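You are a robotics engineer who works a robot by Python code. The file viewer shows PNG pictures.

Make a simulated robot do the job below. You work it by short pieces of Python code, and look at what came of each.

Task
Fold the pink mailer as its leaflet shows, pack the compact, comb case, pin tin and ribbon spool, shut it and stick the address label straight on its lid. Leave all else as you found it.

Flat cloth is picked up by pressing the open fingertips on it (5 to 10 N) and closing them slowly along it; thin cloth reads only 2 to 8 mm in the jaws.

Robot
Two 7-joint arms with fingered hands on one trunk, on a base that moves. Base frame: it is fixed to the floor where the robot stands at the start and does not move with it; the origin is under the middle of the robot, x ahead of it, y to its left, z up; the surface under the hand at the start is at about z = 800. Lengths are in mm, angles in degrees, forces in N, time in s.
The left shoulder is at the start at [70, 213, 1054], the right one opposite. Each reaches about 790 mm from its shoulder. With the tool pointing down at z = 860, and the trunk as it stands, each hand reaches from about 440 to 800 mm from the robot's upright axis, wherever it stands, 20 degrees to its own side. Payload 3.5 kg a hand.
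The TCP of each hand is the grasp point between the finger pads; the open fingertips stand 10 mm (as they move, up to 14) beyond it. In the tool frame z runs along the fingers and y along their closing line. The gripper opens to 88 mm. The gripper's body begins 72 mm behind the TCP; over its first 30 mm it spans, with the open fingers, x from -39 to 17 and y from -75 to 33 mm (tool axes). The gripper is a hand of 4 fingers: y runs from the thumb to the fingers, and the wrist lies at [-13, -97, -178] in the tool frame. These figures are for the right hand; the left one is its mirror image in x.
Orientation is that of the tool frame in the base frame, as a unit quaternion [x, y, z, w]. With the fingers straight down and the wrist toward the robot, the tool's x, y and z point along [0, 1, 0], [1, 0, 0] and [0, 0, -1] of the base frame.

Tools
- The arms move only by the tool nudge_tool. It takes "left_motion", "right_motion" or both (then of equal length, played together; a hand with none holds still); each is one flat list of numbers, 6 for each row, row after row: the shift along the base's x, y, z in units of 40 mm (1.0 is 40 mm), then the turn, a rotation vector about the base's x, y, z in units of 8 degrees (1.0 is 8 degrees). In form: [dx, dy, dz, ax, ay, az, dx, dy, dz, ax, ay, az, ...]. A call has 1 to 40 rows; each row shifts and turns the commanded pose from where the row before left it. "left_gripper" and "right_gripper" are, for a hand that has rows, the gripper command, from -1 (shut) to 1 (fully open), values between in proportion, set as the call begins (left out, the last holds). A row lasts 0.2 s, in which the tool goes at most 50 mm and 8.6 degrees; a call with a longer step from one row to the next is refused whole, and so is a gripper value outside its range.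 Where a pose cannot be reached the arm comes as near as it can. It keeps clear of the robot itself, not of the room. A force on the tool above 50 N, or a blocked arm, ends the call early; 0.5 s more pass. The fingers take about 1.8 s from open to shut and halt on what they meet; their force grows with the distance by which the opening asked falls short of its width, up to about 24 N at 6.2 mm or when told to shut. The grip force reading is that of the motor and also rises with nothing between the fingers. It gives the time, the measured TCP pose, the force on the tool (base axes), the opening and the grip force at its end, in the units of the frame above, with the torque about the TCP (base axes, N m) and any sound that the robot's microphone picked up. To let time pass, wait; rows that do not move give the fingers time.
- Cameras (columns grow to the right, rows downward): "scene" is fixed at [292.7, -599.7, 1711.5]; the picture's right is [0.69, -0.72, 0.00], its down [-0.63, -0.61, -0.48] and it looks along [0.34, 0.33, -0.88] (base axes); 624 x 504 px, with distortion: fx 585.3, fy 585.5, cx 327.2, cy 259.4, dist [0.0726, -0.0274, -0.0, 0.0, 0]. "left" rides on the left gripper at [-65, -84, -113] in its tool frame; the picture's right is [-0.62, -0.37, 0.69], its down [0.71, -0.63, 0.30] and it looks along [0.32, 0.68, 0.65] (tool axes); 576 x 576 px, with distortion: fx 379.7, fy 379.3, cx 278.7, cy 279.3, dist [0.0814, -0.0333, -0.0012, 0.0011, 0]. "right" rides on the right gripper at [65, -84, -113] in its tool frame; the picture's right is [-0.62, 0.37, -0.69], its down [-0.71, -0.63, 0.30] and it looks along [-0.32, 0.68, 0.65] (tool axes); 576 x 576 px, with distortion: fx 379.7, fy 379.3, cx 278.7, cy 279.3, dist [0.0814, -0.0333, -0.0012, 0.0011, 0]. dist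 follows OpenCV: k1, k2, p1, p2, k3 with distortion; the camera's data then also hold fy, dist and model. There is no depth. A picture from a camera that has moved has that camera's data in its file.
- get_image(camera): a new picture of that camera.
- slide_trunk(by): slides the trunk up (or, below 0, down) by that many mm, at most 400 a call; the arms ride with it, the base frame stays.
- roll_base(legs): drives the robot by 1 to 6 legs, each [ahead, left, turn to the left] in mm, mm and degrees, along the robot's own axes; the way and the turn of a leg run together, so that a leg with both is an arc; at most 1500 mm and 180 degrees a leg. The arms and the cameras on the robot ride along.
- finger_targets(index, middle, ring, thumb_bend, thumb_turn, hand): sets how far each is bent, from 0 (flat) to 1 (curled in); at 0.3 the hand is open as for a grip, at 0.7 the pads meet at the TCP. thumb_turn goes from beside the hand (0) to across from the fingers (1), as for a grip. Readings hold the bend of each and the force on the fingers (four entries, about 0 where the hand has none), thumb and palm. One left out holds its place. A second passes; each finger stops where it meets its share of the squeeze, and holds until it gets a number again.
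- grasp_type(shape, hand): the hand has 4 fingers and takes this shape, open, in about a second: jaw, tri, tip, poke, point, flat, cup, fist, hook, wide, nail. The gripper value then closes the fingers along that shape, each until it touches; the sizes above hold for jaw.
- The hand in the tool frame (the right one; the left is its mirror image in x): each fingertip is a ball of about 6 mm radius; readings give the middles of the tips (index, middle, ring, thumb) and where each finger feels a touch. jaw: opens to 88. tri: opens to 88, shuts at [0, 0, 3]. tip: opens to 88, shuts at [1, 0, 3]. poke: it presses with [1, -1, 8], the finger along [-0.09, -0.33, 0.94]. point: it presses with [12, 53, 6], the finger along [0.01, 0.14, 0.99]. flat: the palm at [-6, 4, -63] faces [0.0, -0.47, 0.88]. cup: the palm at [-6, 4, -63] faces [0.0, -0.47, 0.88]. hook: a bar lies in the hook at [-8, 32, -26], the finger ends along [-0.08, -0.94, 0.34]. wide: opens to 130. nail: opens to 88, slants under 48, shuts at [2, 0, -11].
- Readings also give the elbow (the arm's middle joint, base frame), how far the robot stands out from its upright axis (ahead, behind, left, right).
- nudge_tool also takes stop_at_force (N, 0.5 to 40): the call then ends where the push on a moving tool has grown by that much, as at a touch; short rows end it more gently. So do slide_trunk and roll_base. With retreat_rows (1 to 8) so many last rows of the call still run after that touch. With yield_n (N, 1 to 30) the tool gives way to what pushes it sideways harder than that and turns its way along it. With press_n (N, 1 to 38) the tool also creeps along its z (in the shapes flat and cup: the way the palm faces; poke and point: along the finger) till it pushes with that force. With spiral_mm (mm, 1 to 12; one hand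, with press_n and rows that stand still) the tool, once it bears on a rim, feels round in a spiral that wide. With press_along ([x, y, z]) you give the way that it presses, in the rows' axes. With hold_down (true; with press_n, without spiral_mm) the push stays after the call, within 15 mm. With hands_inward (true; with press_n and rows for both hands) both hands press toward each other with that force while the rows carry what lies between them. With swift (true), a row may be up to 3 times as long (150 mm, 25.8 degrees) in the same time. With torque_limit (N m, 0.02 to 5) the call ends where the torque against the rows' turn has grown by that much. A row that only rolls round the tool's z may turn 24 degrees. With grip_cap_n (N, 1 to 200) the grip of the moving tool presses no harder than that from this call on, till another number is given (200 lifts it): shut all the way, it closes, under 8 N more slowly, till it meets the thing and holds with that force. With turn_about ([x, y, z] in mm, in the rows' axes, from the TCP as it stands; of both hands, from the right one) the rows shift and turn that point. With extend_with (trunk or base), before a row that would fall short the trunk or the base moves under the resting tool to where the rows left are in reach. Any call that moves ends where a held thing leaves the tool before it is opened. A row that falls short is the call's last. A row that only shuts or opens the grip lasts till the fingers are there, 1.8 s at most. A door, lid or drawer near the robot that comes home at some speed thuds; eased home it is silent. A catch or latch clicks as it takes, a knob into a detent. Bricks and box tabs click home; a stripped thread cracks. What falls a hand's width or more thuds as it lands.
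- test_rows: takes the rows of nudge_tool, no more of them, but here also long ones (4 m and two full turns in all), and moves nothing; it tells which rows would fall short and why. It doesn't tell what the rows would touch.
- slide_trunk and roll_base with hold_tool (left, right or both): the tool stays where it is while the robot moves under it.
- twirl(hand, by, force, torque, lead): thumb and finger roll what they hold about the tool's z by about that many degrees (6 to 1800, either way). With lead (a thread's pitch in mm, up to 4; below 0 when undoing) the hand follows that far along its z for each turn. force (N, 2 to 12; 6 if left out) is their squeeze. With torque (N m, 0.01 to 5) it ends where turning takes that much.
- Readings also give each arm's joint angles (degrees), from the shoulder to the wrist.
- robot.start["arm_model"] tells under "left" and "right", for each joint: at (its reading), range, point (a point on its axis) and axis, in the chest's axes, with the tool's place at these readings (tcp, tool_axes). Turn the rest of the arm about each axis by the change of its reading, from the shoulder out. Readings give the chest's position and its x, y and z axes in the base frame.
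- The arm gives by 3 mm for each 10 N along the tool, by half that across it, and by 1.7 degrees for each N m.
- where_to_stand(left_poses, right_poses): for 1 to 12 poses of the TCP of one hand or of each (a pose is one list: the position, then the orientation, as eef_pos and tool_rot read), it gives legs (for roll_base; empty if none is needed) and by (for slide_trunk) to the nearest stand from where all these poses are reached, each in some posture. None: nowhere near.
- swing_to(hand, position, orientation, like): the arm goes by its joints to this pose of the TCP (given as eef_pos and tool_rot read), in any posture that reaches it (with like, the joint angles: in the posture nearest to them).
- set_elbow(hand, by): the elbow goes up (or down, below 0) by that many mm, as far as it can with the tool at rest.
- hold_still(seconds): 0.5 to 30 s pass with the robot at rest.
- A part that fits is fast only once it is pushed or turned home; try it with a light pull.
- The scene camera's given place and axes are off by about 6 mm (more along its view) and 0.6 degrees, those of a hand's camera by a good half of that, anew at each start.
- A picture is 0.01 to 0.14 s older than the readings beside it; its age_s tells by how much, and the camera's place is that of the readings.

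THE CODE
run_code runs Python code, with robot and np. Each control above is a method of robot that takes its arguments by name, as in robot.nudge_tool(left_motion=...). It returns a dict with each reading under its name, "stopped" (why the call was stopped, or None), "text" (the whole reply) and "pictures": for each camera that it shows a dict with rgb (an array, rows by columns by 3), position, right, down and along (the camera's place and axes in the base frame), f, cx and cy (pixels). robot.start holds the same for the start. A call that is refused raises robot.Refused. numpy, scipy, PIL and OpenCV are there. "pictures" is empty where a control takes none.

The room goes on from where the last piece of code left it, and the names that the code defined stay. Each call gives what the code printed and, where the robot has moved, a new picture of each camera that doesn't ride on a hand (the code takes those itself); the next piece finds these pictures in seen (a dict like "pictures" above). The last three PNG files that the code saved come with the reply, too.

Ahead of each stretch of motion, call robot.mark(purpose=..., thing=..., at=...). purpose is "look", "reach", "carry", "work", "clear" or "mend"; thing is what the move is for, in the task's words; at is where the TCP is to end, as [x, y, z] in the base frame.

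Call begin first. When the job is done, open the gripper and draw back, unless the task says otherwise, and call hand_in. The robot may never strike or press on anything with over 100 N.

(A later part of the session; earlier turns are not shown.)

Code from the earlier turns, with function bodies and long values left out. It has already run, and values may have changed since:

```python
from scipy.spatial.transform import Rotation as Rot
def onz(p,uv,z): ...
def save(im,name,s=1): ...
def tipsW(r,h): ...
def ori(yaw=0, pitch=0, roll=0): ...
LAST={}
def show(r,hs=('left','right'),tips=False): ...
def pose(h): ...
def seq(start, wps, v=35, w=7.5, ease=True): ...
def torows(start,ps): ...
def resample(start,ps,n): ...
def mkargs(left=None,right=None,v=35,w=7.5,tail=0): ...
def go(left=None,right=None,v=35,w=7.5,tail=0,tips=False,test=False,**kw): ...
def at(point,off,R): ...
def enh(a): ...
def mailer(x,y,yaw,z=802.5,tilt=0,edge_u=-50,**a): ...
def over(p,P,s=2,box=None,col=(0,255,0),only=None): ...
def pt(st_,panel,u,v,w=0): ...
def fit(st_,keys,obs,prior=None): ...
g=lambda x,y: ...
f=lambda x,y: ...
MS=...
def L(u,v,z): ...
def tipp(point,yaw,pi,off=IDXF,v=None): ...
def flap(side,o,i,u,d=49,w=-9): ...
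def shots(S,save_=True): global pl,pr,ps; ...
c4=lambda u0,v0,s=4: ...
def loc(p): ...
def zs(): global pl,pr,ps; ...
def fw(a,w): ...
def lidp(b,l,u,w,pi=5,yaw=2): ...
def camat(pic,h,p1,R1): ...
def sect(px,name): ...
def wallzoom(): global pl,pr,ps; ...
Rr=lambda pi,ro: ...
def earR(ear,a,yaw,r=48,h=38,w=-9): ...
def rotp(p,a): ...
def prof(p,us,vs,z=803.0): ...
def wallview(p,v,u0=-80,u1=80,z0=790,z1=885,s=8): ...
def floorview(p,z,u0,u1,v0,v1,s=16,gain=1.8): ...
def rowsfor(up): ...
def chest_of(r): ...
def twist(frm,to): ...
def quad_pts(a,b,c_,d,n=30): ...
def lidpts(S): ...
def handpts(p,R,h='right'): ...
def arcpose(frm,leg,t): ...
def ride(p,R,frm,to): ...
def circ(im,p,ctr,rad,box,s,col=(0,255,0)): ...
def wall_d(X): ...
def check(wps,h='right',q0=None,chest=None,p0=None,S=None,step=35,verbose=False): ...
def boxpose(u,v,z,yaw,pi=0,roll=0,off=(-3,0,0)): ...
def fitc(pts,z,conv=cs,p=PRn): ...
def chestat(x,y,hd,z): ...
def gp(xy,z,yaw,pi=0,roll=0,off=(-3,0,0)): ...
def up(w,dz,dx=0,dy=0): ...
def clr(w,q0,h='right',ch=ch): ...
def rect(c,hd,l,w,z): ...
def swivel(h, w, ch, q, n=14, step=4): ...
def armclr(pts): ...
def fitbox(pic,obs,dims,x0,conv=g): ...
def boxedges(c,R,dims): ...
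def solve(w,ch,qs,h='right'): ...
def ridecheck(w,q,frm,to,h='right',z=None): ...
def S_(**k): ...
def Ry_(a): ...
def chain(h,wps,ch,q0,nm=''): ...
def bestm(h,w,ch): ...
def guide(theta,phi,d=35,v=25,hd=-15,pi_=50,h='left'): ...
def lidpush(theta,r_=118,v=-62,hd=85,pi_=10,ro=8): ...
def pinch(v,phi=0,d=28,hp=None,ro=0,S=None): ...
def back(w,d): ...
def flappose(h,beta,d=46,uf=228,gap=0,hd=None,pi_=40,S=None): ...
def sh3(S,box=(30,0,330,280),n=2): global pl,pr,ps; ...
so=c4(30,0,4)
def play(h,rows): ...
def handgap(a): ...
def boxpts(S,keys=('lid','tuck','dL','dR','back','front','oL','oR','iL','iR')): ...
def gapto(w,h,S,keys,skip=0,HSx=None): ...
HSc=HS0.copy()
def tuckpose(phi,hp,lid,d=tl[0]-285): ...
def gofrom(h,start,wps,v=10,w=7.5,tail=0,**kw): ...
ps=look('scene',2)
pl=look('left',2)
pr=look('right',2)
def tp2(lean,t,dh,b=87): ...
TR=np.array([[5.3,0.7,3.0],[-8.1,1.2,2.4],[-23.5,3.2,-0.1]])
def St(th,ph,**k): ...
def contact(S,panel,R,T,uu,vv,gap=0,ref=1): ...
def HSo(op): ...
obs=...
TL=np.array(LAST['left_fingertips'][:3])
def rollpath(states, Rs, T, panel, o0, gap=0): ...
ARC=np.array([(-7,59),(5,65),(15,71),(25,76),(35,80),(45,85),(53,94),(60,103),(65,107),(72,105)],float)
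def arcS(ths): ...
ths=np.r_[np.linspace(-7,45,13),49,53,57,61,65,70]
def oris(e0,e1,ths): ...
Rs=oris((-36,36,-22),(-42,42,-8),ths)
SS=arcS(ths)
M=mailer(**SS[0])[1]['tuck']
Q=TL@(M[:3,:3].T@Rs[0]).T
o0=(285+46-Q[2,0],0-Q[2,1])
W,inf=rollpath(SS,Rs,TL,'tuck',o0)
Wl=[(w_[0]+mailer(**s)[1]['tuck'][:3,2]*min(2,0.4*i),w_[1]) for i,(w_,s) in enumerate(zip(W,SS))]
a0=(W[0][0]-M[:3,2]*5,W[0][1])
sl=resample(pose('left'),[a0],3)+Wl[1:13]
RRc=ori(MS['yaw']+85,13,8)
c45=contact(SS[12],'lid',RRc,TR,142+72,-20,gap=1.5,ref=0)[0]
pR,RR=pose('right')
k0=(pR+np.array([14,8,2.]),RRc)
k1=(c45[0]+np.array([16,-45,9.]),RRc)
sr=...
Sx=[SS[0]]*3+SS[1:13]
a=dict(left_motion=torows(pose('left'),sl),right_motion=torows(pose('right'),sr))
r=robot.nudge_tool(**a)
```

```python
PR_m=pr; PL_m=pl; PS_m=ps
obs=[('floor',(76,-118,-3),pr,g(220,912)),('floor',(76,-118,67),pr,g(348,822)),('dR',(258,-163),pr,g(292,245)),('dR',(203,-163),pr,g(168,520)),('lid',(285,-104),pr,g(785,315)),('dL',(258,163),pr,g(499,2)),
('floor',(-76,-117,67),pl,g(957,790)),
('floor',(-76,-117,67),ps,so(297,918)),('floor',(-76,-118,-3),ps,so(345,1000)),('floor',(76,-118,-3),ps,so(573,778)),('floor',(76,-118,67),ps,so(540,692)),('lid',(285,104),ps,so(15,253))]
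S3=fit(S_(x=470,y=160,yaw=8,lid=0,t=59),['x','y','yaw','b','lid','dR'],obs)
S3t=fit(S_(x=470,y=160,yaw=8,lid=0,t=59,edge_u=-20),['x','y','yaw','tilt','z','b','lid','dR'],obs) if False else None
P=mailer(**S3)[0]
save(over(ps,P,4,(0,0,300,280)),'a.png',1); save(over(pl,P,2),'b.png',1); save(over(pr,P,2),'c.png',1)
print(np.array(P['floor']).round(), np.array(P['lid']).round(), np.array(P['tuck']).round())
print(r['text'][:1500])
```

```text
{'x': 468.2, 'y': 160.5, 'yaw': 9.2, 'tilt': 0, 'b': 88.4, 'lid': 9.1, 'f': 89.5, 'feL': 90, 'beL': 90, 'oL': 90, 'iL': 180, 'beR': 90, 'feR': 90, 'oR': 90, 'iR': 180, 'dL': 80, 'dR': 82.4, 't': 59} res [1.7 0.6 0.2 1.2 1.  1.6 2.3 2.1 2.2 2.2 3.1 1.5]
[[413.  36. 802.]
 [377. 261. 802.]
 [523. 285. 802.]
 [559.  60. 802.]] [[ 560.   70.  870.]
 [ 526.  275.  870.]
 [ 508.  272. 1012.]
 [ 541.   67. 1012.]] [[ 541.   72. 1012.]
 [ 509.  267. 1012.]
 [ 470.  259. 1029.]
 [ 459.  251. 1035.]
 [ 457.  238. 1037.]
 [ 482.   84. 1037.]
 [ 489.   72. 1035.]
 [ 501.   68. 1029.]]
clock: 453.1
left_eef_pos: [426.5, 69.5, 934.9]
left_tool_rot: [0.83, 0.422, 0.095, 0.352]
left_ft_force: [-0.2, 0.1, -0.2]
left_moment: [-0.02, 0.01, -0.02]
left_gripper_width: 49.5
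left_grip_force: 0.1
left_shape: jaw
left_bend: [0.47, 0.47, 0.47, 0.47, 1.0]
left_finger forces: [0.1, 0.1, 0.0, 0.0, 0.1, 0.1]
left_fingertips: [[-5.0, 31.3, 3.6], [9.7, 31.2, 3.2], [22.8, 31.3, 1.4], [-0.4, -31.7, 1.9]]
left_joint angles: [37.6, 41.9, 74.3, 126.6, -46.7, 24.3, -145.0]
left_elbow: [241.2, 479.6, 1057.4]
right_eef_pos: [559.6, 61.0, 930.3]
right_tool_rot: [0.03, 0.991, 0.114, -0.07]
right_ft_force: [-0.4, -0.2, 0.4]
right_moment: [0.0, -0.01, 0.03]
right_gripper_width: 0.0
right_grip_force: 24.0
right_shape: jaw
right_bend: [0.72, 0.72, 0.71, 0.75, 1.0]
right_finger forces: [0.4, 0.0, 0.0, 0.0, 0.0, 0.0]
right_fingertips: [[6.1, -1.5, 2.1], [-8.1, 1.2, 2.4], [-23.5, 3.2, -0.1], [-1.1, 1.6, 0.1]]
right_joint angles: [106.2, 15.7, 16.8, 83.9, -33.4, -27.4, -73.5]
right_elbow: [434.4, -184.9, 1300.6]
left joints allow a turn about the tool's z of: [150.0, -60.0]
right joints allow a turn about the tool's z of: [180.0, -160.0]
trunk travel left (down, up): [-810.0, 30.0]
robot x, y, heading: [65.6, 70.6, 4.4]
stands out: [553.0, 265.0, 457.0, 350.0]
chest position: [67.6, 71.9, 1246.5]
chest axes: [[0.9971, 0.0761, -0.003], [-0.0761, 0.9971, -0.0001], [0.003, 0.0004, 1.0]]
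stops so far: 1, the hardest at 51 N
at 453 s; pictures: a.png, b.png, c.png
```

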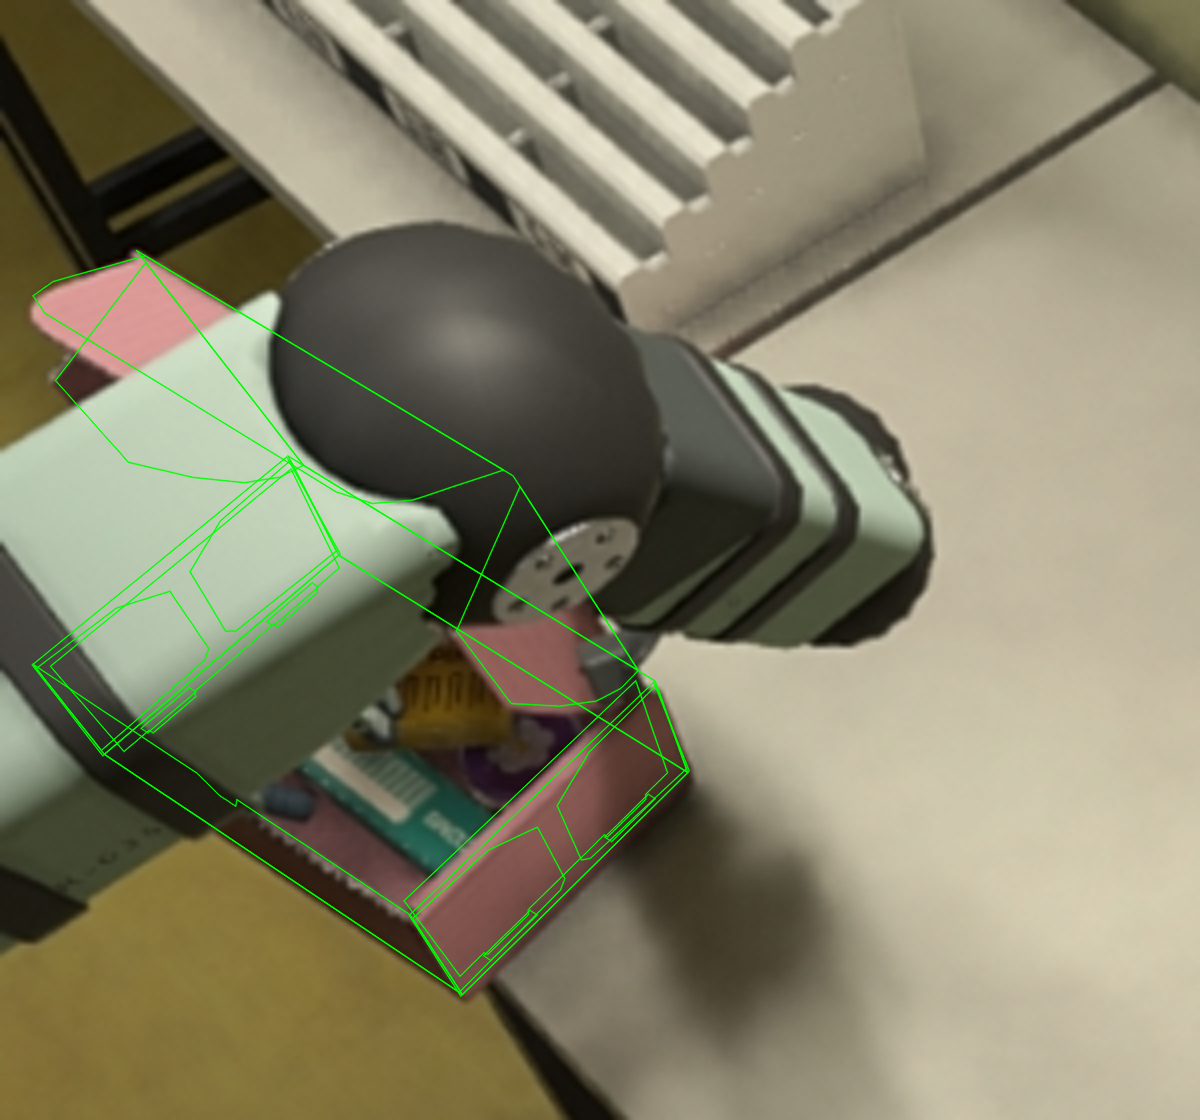

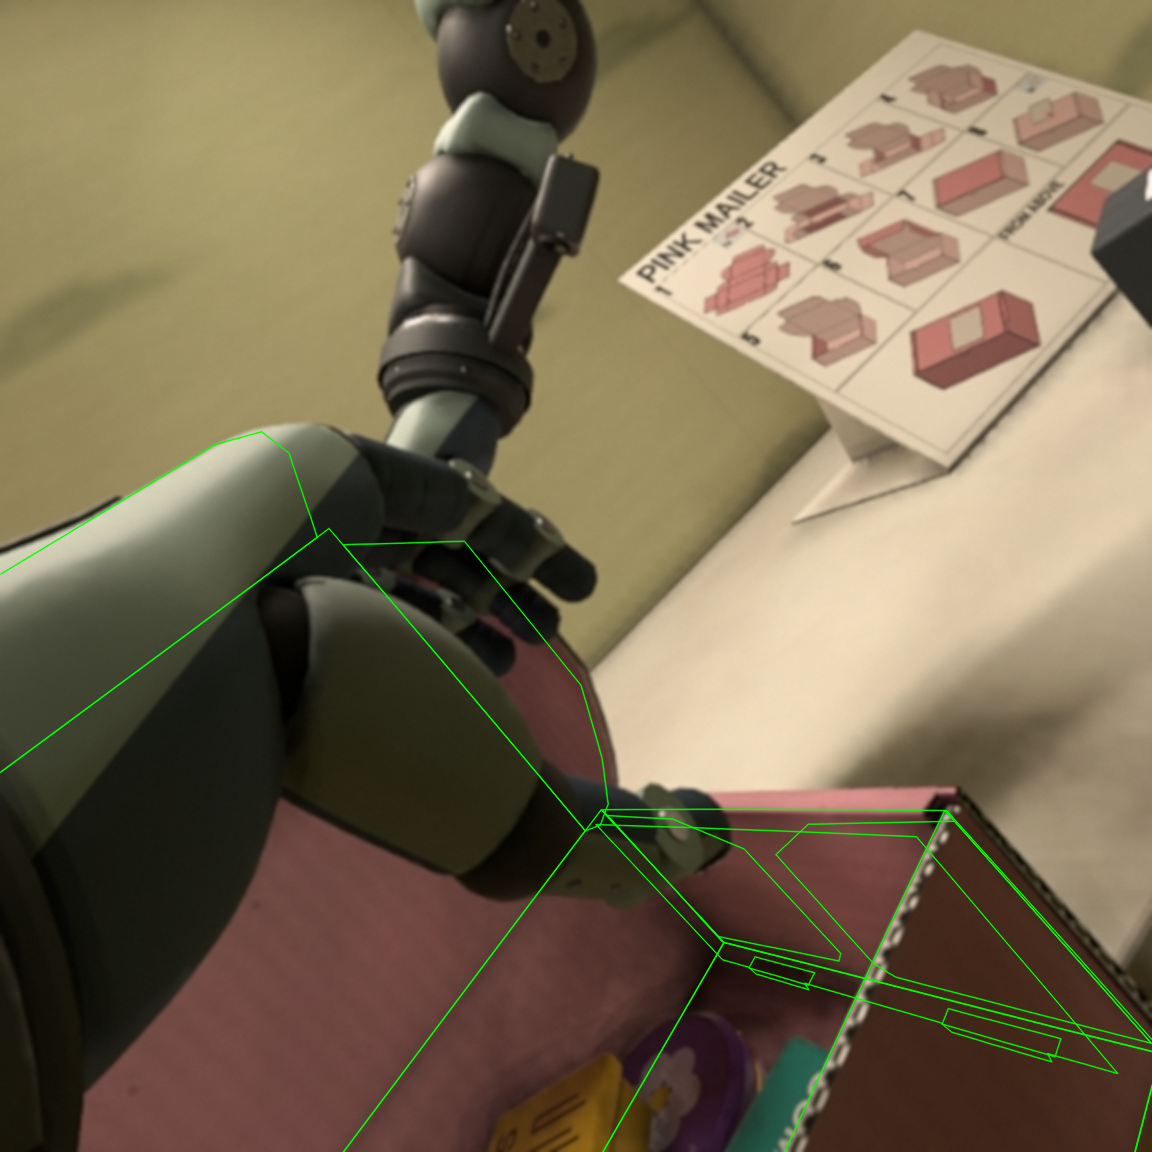

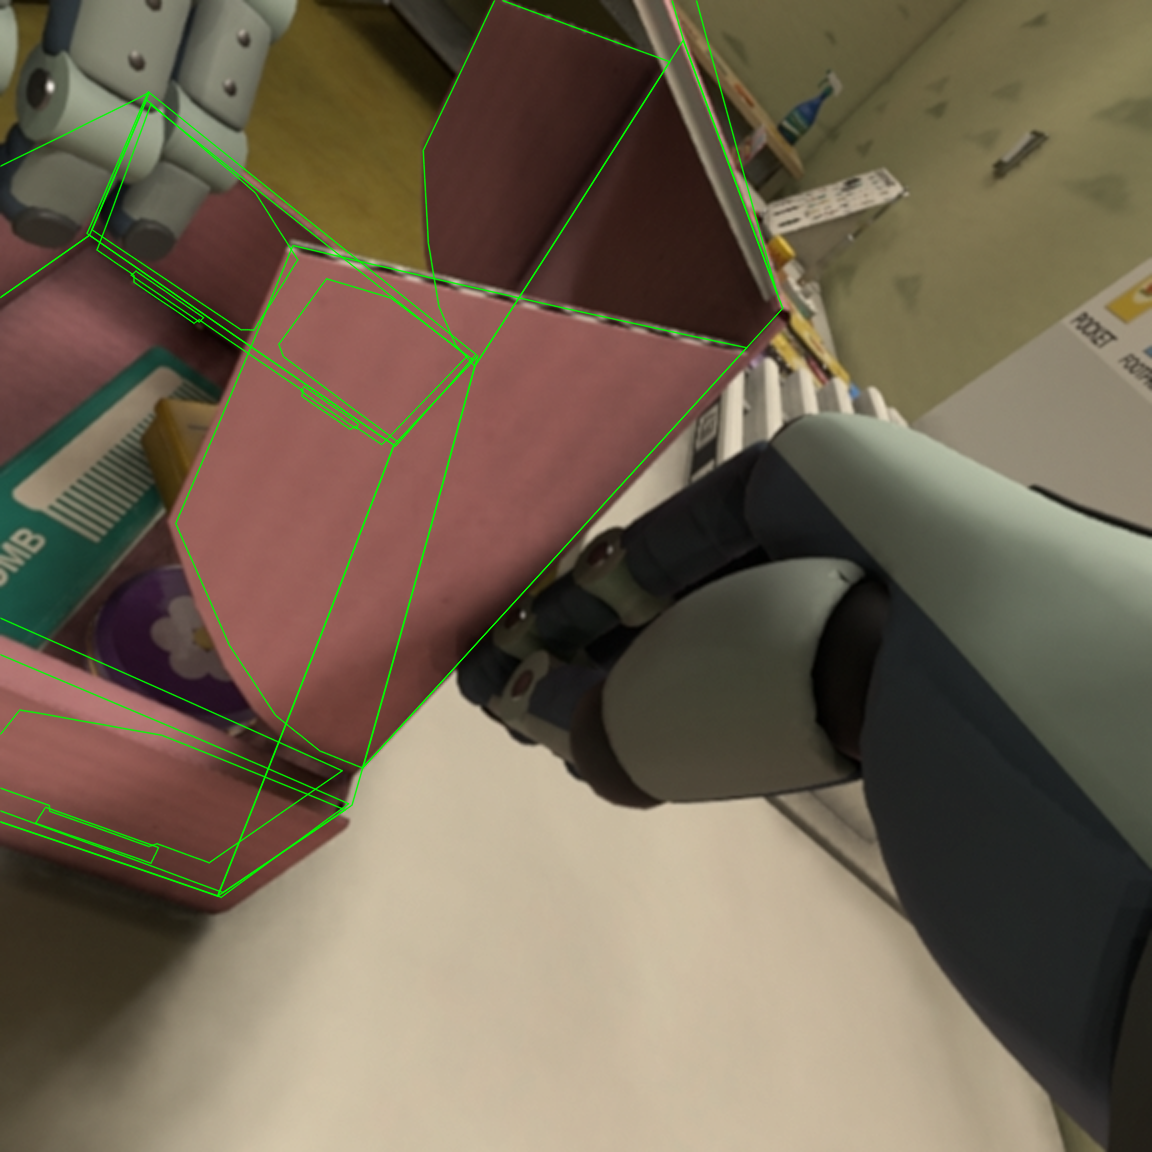

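```python
MS.update(x=468.2,y=160.5,yaw=9.2,b=88.4,lid=9.1,t=61,dL=80,dR=82)
ALLK=('lid','tuck','dL','dR','back','front','oL','oR','iL','iR')
def gaps(h,sq,S,H,keys=ALLK,skip=0): return [gapto(w_,h,S,keys,skip=skip,HSx=H) for w_ in sq]
gW=boxpose(-38,-113,851,90,9,0,off=(-3,0,3))
hov=up(gW,38); 
out1=(pose('right')[0]+np.array([2,-28,0.]),pose('right')[1]); out2=(hov[0]+np.array([30,-38,22.]),ori(95,11,3))
wr=[out1,out2,hov]
wl=[(pose('left')[0]+np.array([-18,50,12.]),ori(-48,40,-10))]
a=mkargs(wl,wr,v=24,w=6)
print(gaps('right',play('right',a['right_motion']),MS,HSo(35)))
print(gaps('left',play('left',a['left_motion']),MS,HSo(50)))
print(handgap(a),robot.test_rows(**a)['text'][:200])
print(gaps('right',[gW],MS,HSo(35),keys=('lid','tuck','dR','front')))
ME=S_(x=560,y=50,yaw=5)
def onbox(S,u,v,z,hd,pi_,ro=0,off=(0,0,0)):
    R=ori(S['yaw']+hd,pi_,ro); p=pt(S,'floor',u,v,0); p[2]=z; return (at(p,off,R),R)
gE=onbox(ME,-38,-113,851,90,9,0,(-3,0,3))
print(robot.test_rows(**mkargs(None,wr+[gW,gE],v=30))['text'][:200]); check(wr+[gW,gE],'right')
```

```text
[(0, 0), (7, 0), (6, 4), (6, 4), (6, 4), (12, 5), (0, 5), (2, 6), (8, 6)]
[(36, 2), (38, 3), (40, 3), (41, 3), (43, 3), (44, 3), (46, 3), (47, 3), (49, 3)]
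[75, 78, 59, 45, 37, 35, 31, 31, 29] every row is in reach
left fingertips at the last pose, as now bent (base frame): [[425.0, 99.0, 965.0], [436.0, 109.0, 962.0], [444.0, 119.0, 961.0], [390.0, 134.0, 925.0]]
right fingertips at the la
[(14, 6)]
every row is in reach
right fingertips at the last pose, as now bent (base frame): [[523.0, -70.0, 853.0], [536.0, -66.0, 853.0], [551.0, -64.0, 855.0], [530.0, -67.0, 855.0]]
0 [562.  33. 930.] stand hand/arm [237. 239.] lid hand/arm [  4. 145.] wall 404.0 ikerr 0 q [106.  19.  15.  83. -35. -30. -75.] elbow [ 436. -200. 1298.]
1 [476.   4. 914.] stand hand/arm [249. 251.] lid hand/arm [ -6. 145.] wall 432.0 ikerr 0 q [113.  18.   5. 105. -37. -20. -94.] elbow [ 427. -205. 1329.]
2 [446.  42. 892.] stand hand/arm [297. 299.] lid hand/arm [  6. 105.] wall 502.0 ikerr 0 q [110.  11.   7. 109. -34. -10. -98.] elbow [ 436. -169. 1320.]
3 [446.  42. 854.] stand hand/arm [301. 304.] lid hand/arm [11. 90.] wall 518.0 ikerr 0 q [ 103.   11.    8.  103.  -35.  -10. -100.] elbow [ 444. -165. 1284.]
4 [529. -67. 854.] stand hand/arm [187. 190.] lid hand/arm [ 15. 116.] wall 439.0 ikerr 0 q [100.  24.   3.  84. -40. -29. -96.] elbow [ 431. -231. 1266.]
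at 453 s; pictures: scene
```

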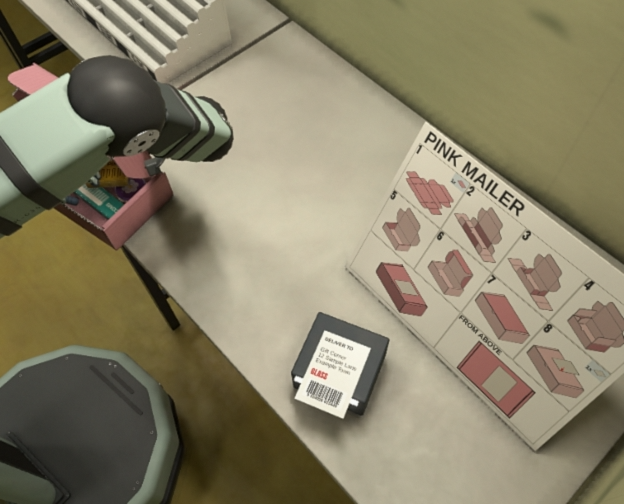

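```python
gW=boxpose(-44,-113,851,90,9,0,off=(-3,0,3)); hov=up(gW,36)
out1=(pose('right')[0]+np.array([3,-40,0.]),pose('right')[1]); out2=(hov[0]+np.array([14,-46,16.]),ori(98,10,1))
wl=[(pose('left')[0]+np.array([-18,54,12.]),ori(-48,40,-10))]
a1=mkargs(wl,[out1,out2],v=28,w=6)
print(gaps('right',play('right',a1['right_motion']),MS,HSc),handgap(a1),robot.test_rows(**a1)['text'][:22])
sq=seq(out2,[hov,gW],13,6); print(gaps('right',sq,MS,HSo(35),keys=('lid','tuck','dR','front')),gaps('right',sq[:5],MS,HSo(35)))
X,rx=handpts(*wl[0],'left')
for w_ in (hov,gW):
    Y,ry=handpts(*w_,'right'); print((np.linalg.norm(X[:,None]-Y[None],axis=2)-rx[:,None]-ry[None]).min())
```

```text
[(8, 4), (26, 4), (23, 4), (21, 4), (21, 4), (23, 5), (32, 5)] [76, 83, 67, 57, 50, 51, 58] every row is in reach

[(20, 5), (16, 6), (13, 6), (14, 6), (16, 6), (16, 0), (15, 4)] [(20, 5), (16, 6), (13, 6), (14, 6), (12, 0)]
34.69198502494047
57.789430106537296
at 453 s; pictures: scene
```

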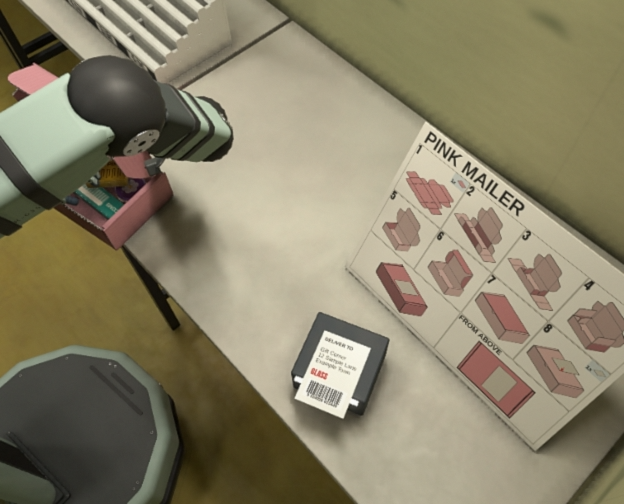

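```python
robot.mark(purpose='mend',thing='pink mailer, pushed over the table edge: reach for its right wall',at=[float(x) for x in gW[0]])
r=robot.nudge_tool(**a1); show(r)
sh3(MS,box=(0,0,300,280))
```

```text
t 455.1 stopped: None
left [408.5 122.4 945.5] yaw/pitch/roll [-48.   39.7 -10.2] F [-0.4, -0.6, 0.5] M [0.05, -0.03, 0.0] w 49.5 ff [0.0, 0.1, 0.1, 0.0, 0.1, 0.0] q [  47.   59.   72.  132.  -30.   13. -130.]
right [453.9  -7.2 907.9] yaw/pitch/roll [97.9 10.2  0.8] F [0.1, 0.0, -0.2] M [-0.02, 0.0, -0.01] w 0.0 ff [0.0, 0.0, 0.0, 0.0, 0.1, 0.0] q [ 114.   19.    2.  110.  -36.  -17. -102.]
   left joints allow a turn about the tool's z of : [130.0, -60.0]
   right joints allow a turn about the tool's z of : [80.0, -100.0]
   stops so far : 1, the hardest at 51 N
at 455 s; pictures: scene, a.png, b.png, c.png
```

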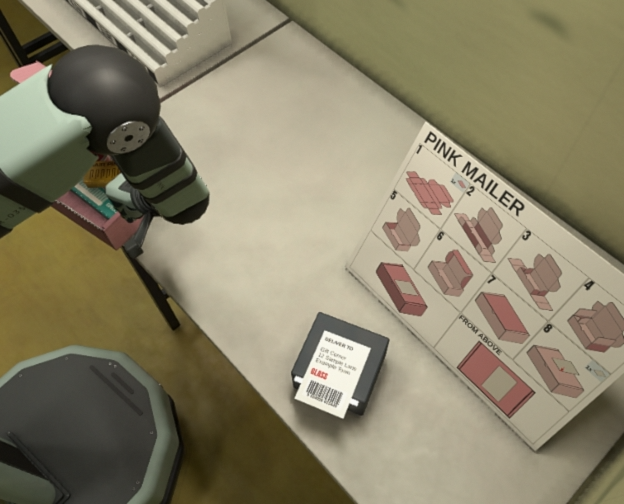

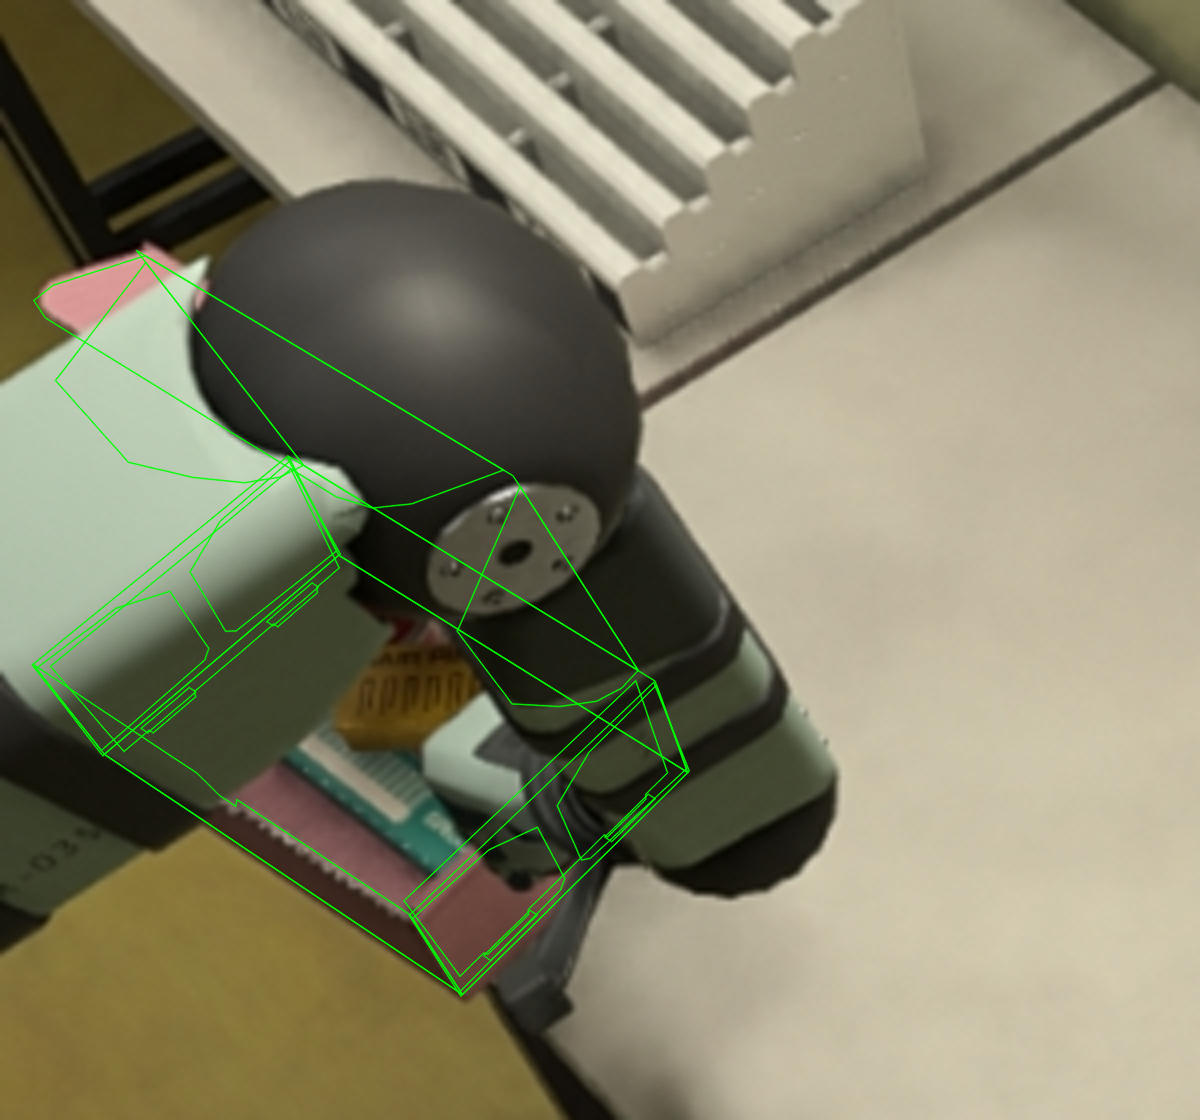

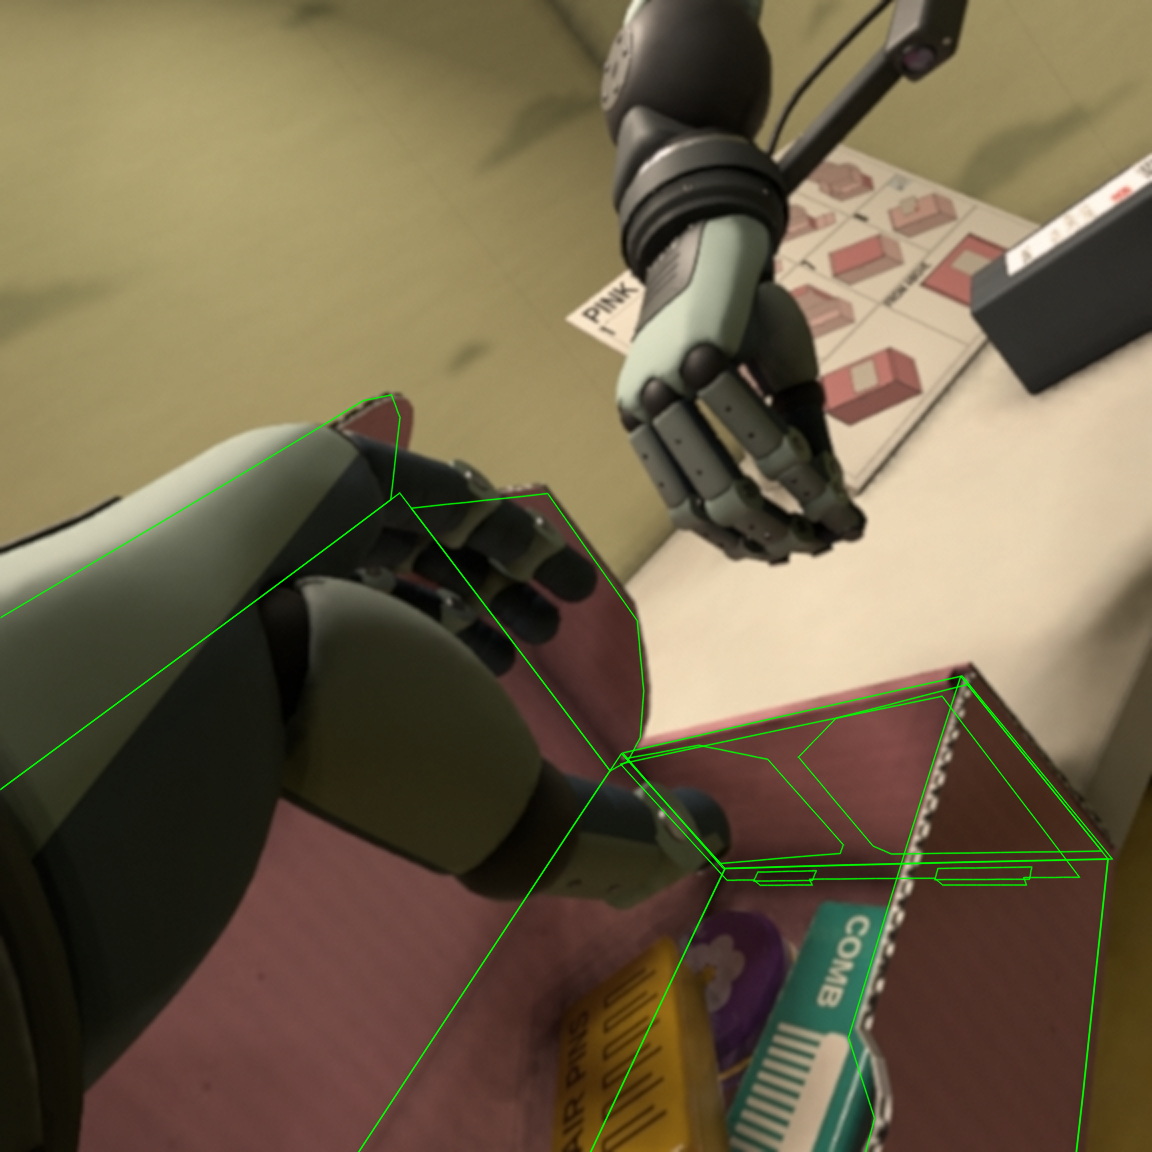

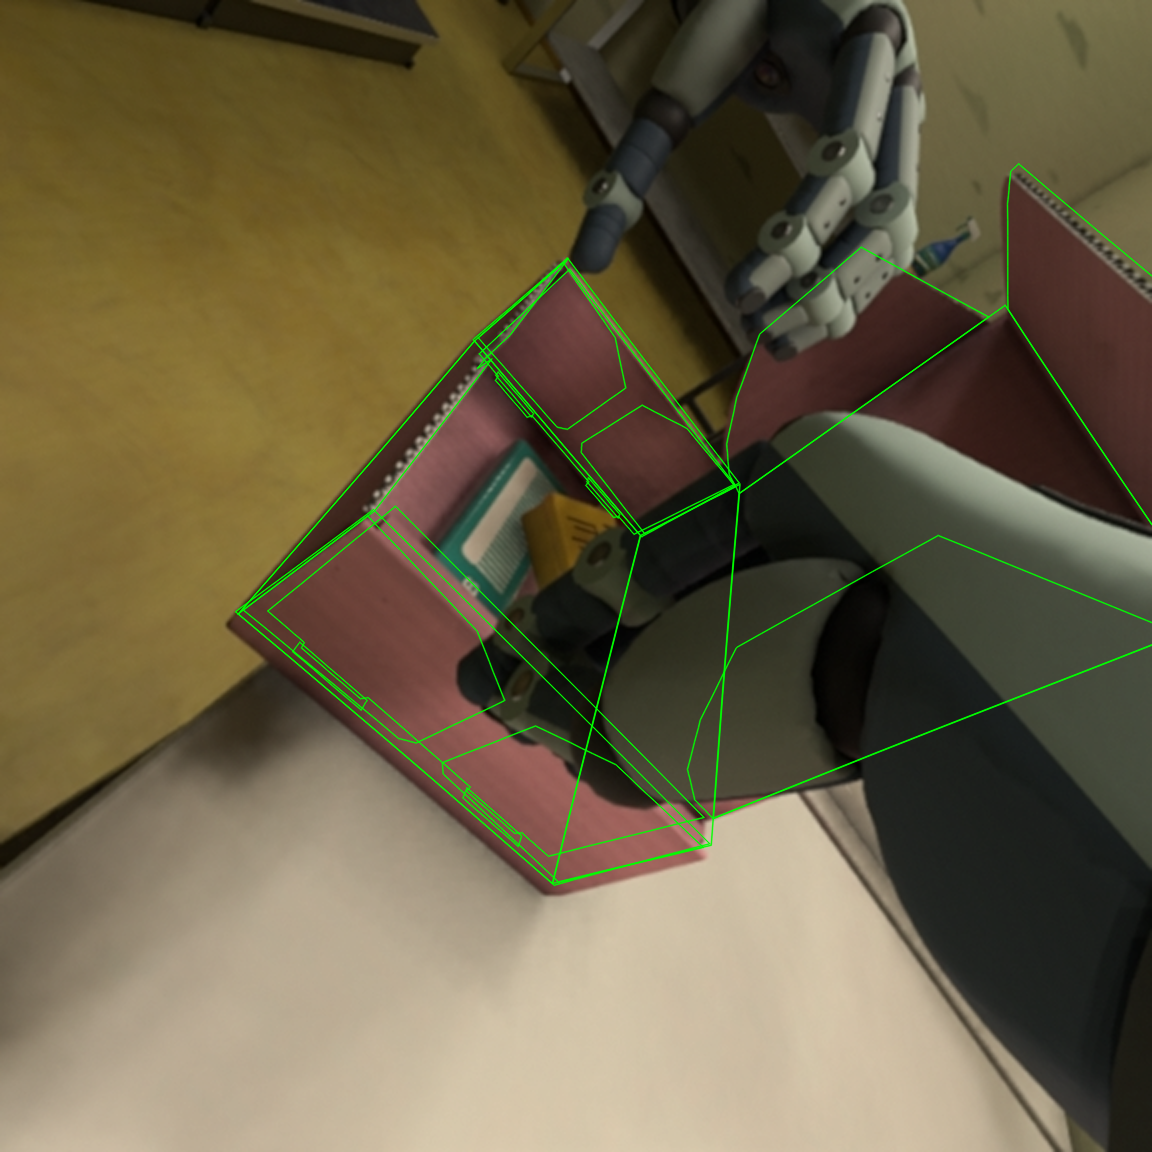

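```python
MS.update(lid=7.6)
gW=boxpose(-44,-114,851,90,9,0,off=(-3,0,3)); hov=up(gW,36)
r=go(right=[hov,gW],v=14,w=6,right_gripper=-0.2,tips=True)
print(loc(tipsW(r,'right')))
if r['stopped'] is None and np.linalg.norm(r['right_ft_force'])<2.5:
    r=robot.nudge_tool(right_motion=[0.0]*6*3,right_gripper=-1,grip_cap_n=15); show(r,tips=True); print(loc(tipsW(r,'right')))
sh3(MS,box=(0,0,300,280))
```

```text
t 457.0 stopped: None
left [408.2 122.9 946. ] yaw/pitch/roll [-48.   39.7 -10.2] F [-0.2, -0.9, -0.5] M [0.04, 0.0, -0.02] w 49.5 ff [0.1, 0.0, 0.1, 0.1, 0.0, 0.1] q [  47.   59.   72.  132.  -30.   13. -130.]
   bend [0.47, 0.47, 0.47, 0.47, 1.0] tips [[-5.0, 31.3, 3.6], [9.7, 31.2, 3.2], [22.8, 31.3, 1.4], [-0.4, -31.7, 1.9]] 
   W [[424.5, 102.1, 963.9], [435.0, 112.0, 961.5], [444.1, 121.6, 960.6], [389.5, 137.3, 924.7]]
right [440.1  41.2 852.9] yaw/pitch/roll [99.3  9.   0.2] F [0.1, -0.9, -0.4] M [-0.01, 0.01, -0.01] w 34.5 ff [0.1, 0.0, 0.1, 0.0, 0.0, 0.0] q [ 103.   11.    8.  104.  -35.   -9. -101.]
   bend [0.54, 0.54, 0.54, 0.55, 1.0] tips [[4.9, 23.0, 2.8], [-8.4, 24.3, 3.2], [-23.0, 23.8, -0.2], [0.9, -24.4, 2.9]] 
   W [[431.5, 63.3, 853.7], [444.4, 66.7, 853.5], [459.0, 68.1, 856.7], [443.0, 17.7, 846.2]]
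   right joints allow a turn about the tool's z of : [80.0, -90.0]
   stops so far : 1, the hardest at 51 N
[[ -51.8  -90.1   51.2]
 [ -38.5  -88.8   51. ]
 [ -23.9  -89.7   54.2]
 [ -47.7 -136.9   43.7]]
t 458.8 stopped: None
left [408.4 122.9 945.9] yaw/pitch/roll [-48.   39.7 -10.2] F [-0.4, -0.5, 0.5] M [-0.01, 0.02, -0.03] w 49.5 ff [0.1, 0.0, 0.0, 0.1, 0.1, 0.1] q [  47.   59.   72.  132.  -30.   13. -130.]
   bend [0.47, 0.47, 0.47, 0.47, 1.0] tips [[-5.0, 31.3, 3.6], [9.7, 31.2, 3.2], [22.8, 31.3, 1.4], [-0.4, -31.7, 1.9]] 
   W [[424.7, 102.1, 963.8], [435.2, 112.0, 961.4], [444.3, 121.6, 960.5], [389.7, 137.3, 924.6]]
right [440.1  40.9 852.5] yaw/pitch/roll [99.4  8.9  0.2] F [0.2, -0.2, 0.9] M [0.01, -0.04, 0.05] w 6.3 ff [6.9, 3.7, 3.2, 0.1, 13.1, 0.0] q [ 103.   11.    8.  104.  -35.   -9. -101.]
   bend [0.69, 0.69, 0.68, 0.66, 1.0] tips [[5.3, 7.1, 2.8], [-9.6, 8.5, 3.1], [-22.8, 8.1, 0.8], [0.0, -10.3, 2.8]] 
   W [[433.6, 47.4, 850.8], [448.1, 51.2, 850.7], [461.3, 52.7, 852.9], [441.7, 31.3, 848.1]]
   left_mean force : [0.1, 0.04, -0.12]
   right_mean force : [-0.09, 0.37, 0.31]
   right_touch : [[4.6, 4.4, 2.1], [-9.5, 3.5, 3.0], [-22.6, 3.7, -0.2], [0.0, -6.4, 2.9]]
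   right joints allow a turn about the tool's z of : [80.0, -90.0]
   stops so far : 1, the hardest at 51 N
[[ -52.2 -106.1   48.3]
 [ -37.3 -104.7   48.2]
 [ -24.1 -105.3   50.4]
 [ -46.8 -123.3   45.6]]
at 459 s; pictures: scene, a.png, b.png, c.png
```

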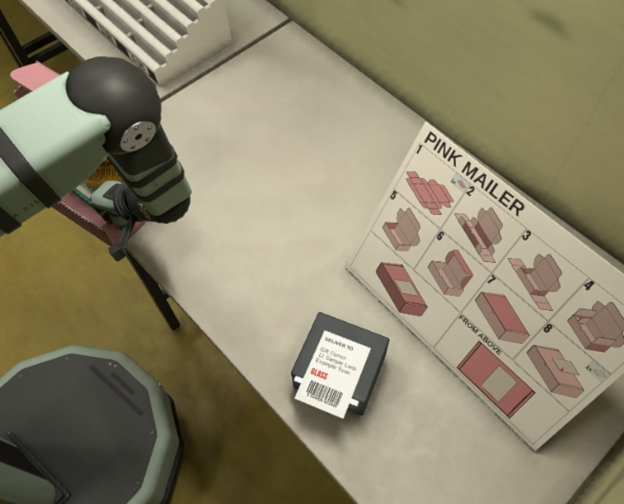

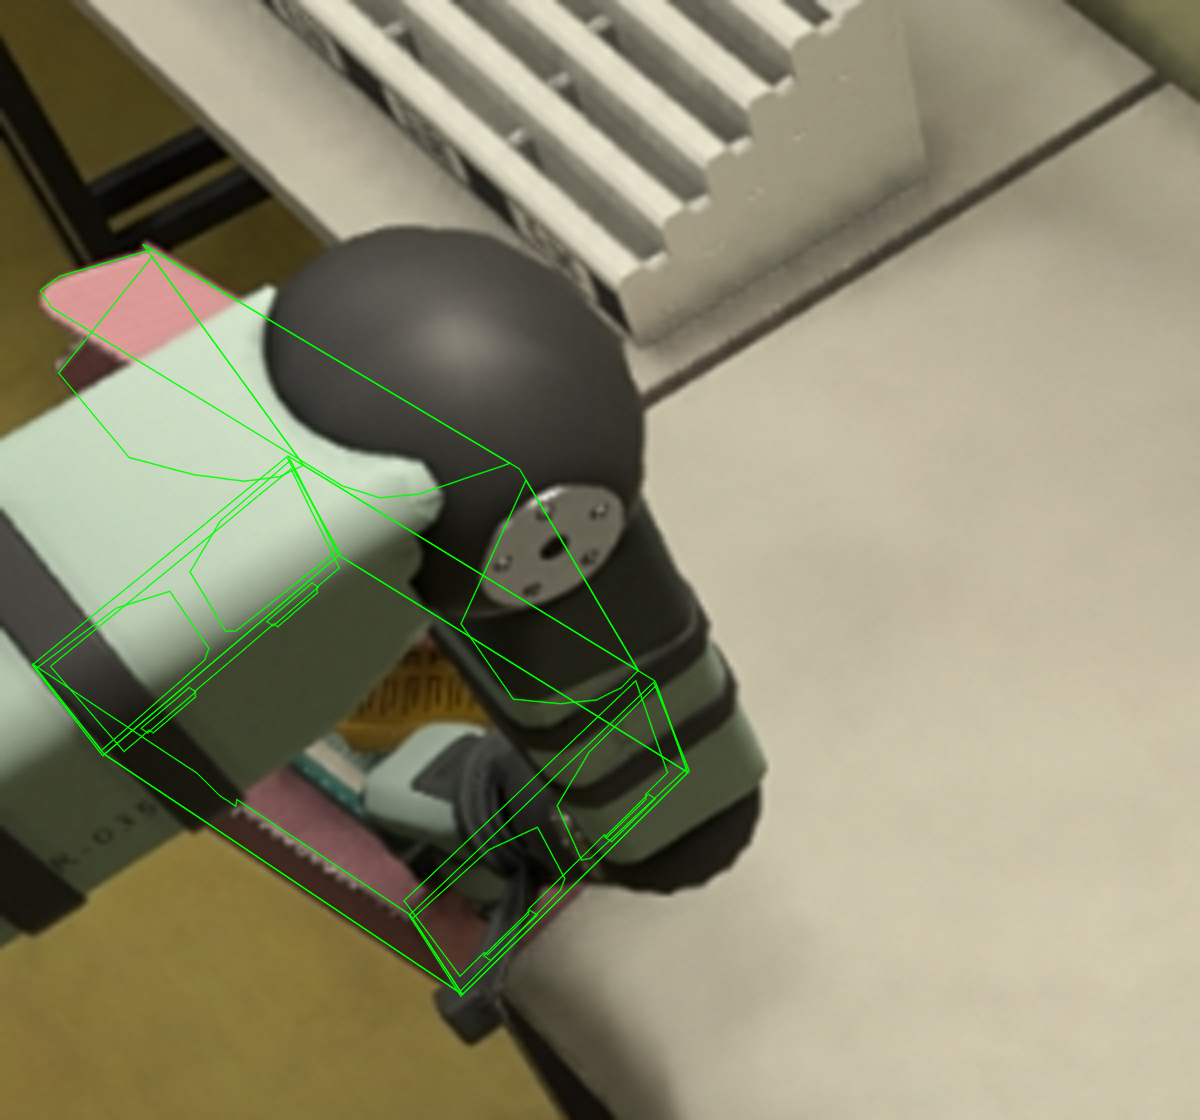

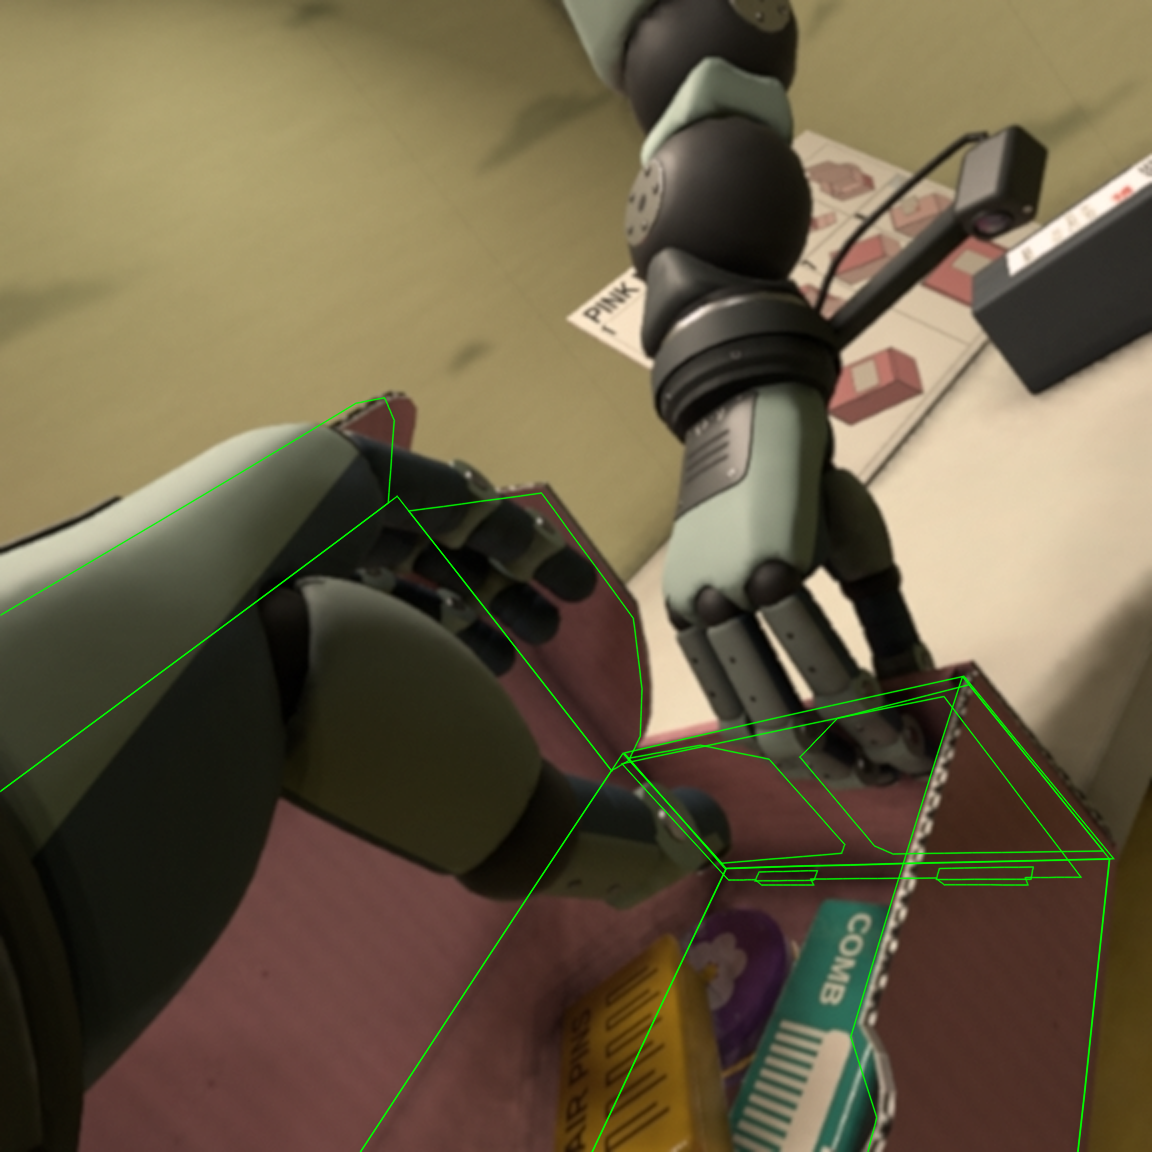

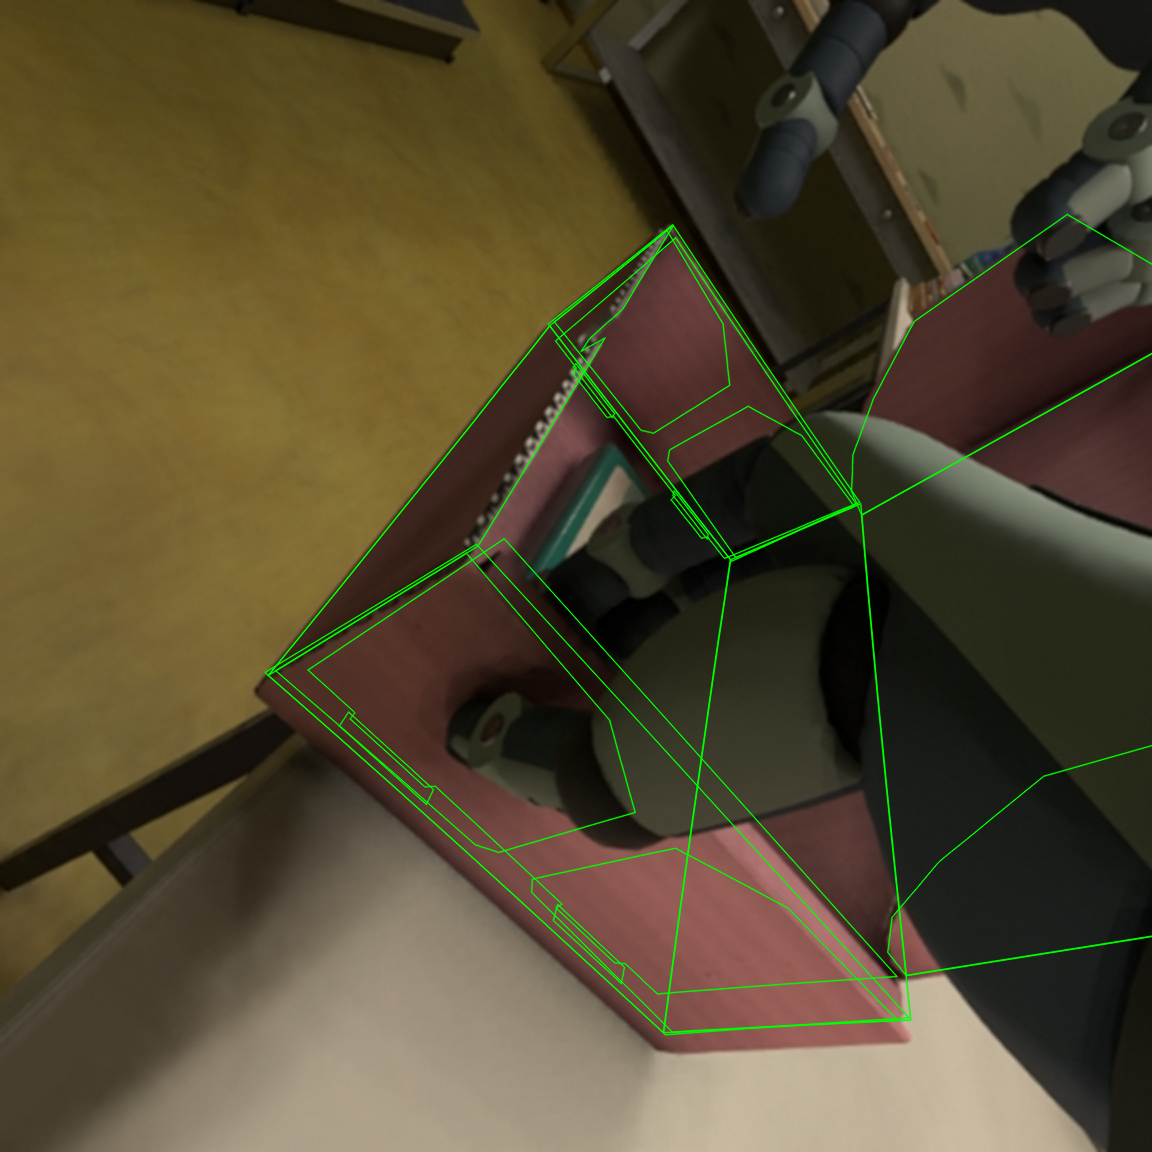

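```python
ME=S_(x=560,y=48,yaw=5)
def carrypose(w,Sa,Sb):
    T=mailer(**Sb)[1]['floor']@np.linalg.inv(mailer(**Sa)[1]['floor']); return (T[:3,:3]@w[0]+T[:3,3],T[:3,:3]@w[1])
fr=[0.04,0.11,0.2,0.31,0.43,0.55,0.67,0.78,0.88,0.96,1.0]
Sd=[S_(**{k:MS[k]+(ME[k]-MS[k])*f for k in ('x','y','yaw')}) for f in fr]
sr=[carrypose(pose('right'),MS,s) for s in Sd]
R1=ori(5-36,36,-22); Q=TL@(mailer(**ME)[1]['tuck'][:3,:3].T@R1).T
pre=contact(ME,'tuck',R1,TL,285+46,-6,gap=14,ref=2)[0]
mid=(pre[0]+np.array([-62,22,0.]),ori(-36,37,-18))
sl=resample(pose('left'),[(pose('left')[0]+np.array([4,0,22.]),pose('left')[1])],4); sl+=resample(sl[-1],[mid],7)
a=dict(left_motion=torows(pose('left'),sl),right_motion=torows(pose('right'),sr))
print(pre[0],[gapto(w_,'left',s,ALLK,HSx=HSo(50))[0] for w_,s in zip(sl,Sd)],handgap(a),robot.test_rows(**a)['text'][:22])
check(sr[::5],'right',S=ME)
```

```text
[ 552.2    32.99 1043.88] [53, 53, 54, 57, 52, 48, 46, 44, 41, 37, 33] [64, 74, 85, 99, 109, 119, 130, 140, 148, 155, 158] every row is in reach

0 [443.  36. 852.] stand hand/arm [299. 301.] lid hand/arm [60. 63.] wall 519.0 ikerr 0 q [ 103.   12.    8.  103.  -35.  -10. -101.] elbow [ 443. -169. 1283.]
1 [486. -20. 852.] stand hand/arm [239. 242.] lid hand/arm [36. 56.] wall 479.0 ikerr 0 q [ 102.   19.    4.   95.  -38.  -20. -100.] elbow [ 437. -205. 1279.]
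2 [523. -69. 852.] stand hand/arm [190. 192.] lid hand/arm [22. 72.] wall 444.0 ikerr 0 q [100.  24.   3.  85. -40. -29. -98.] elbow [ 430. -233. 1267.]
at 459 s; pictures: scene
```

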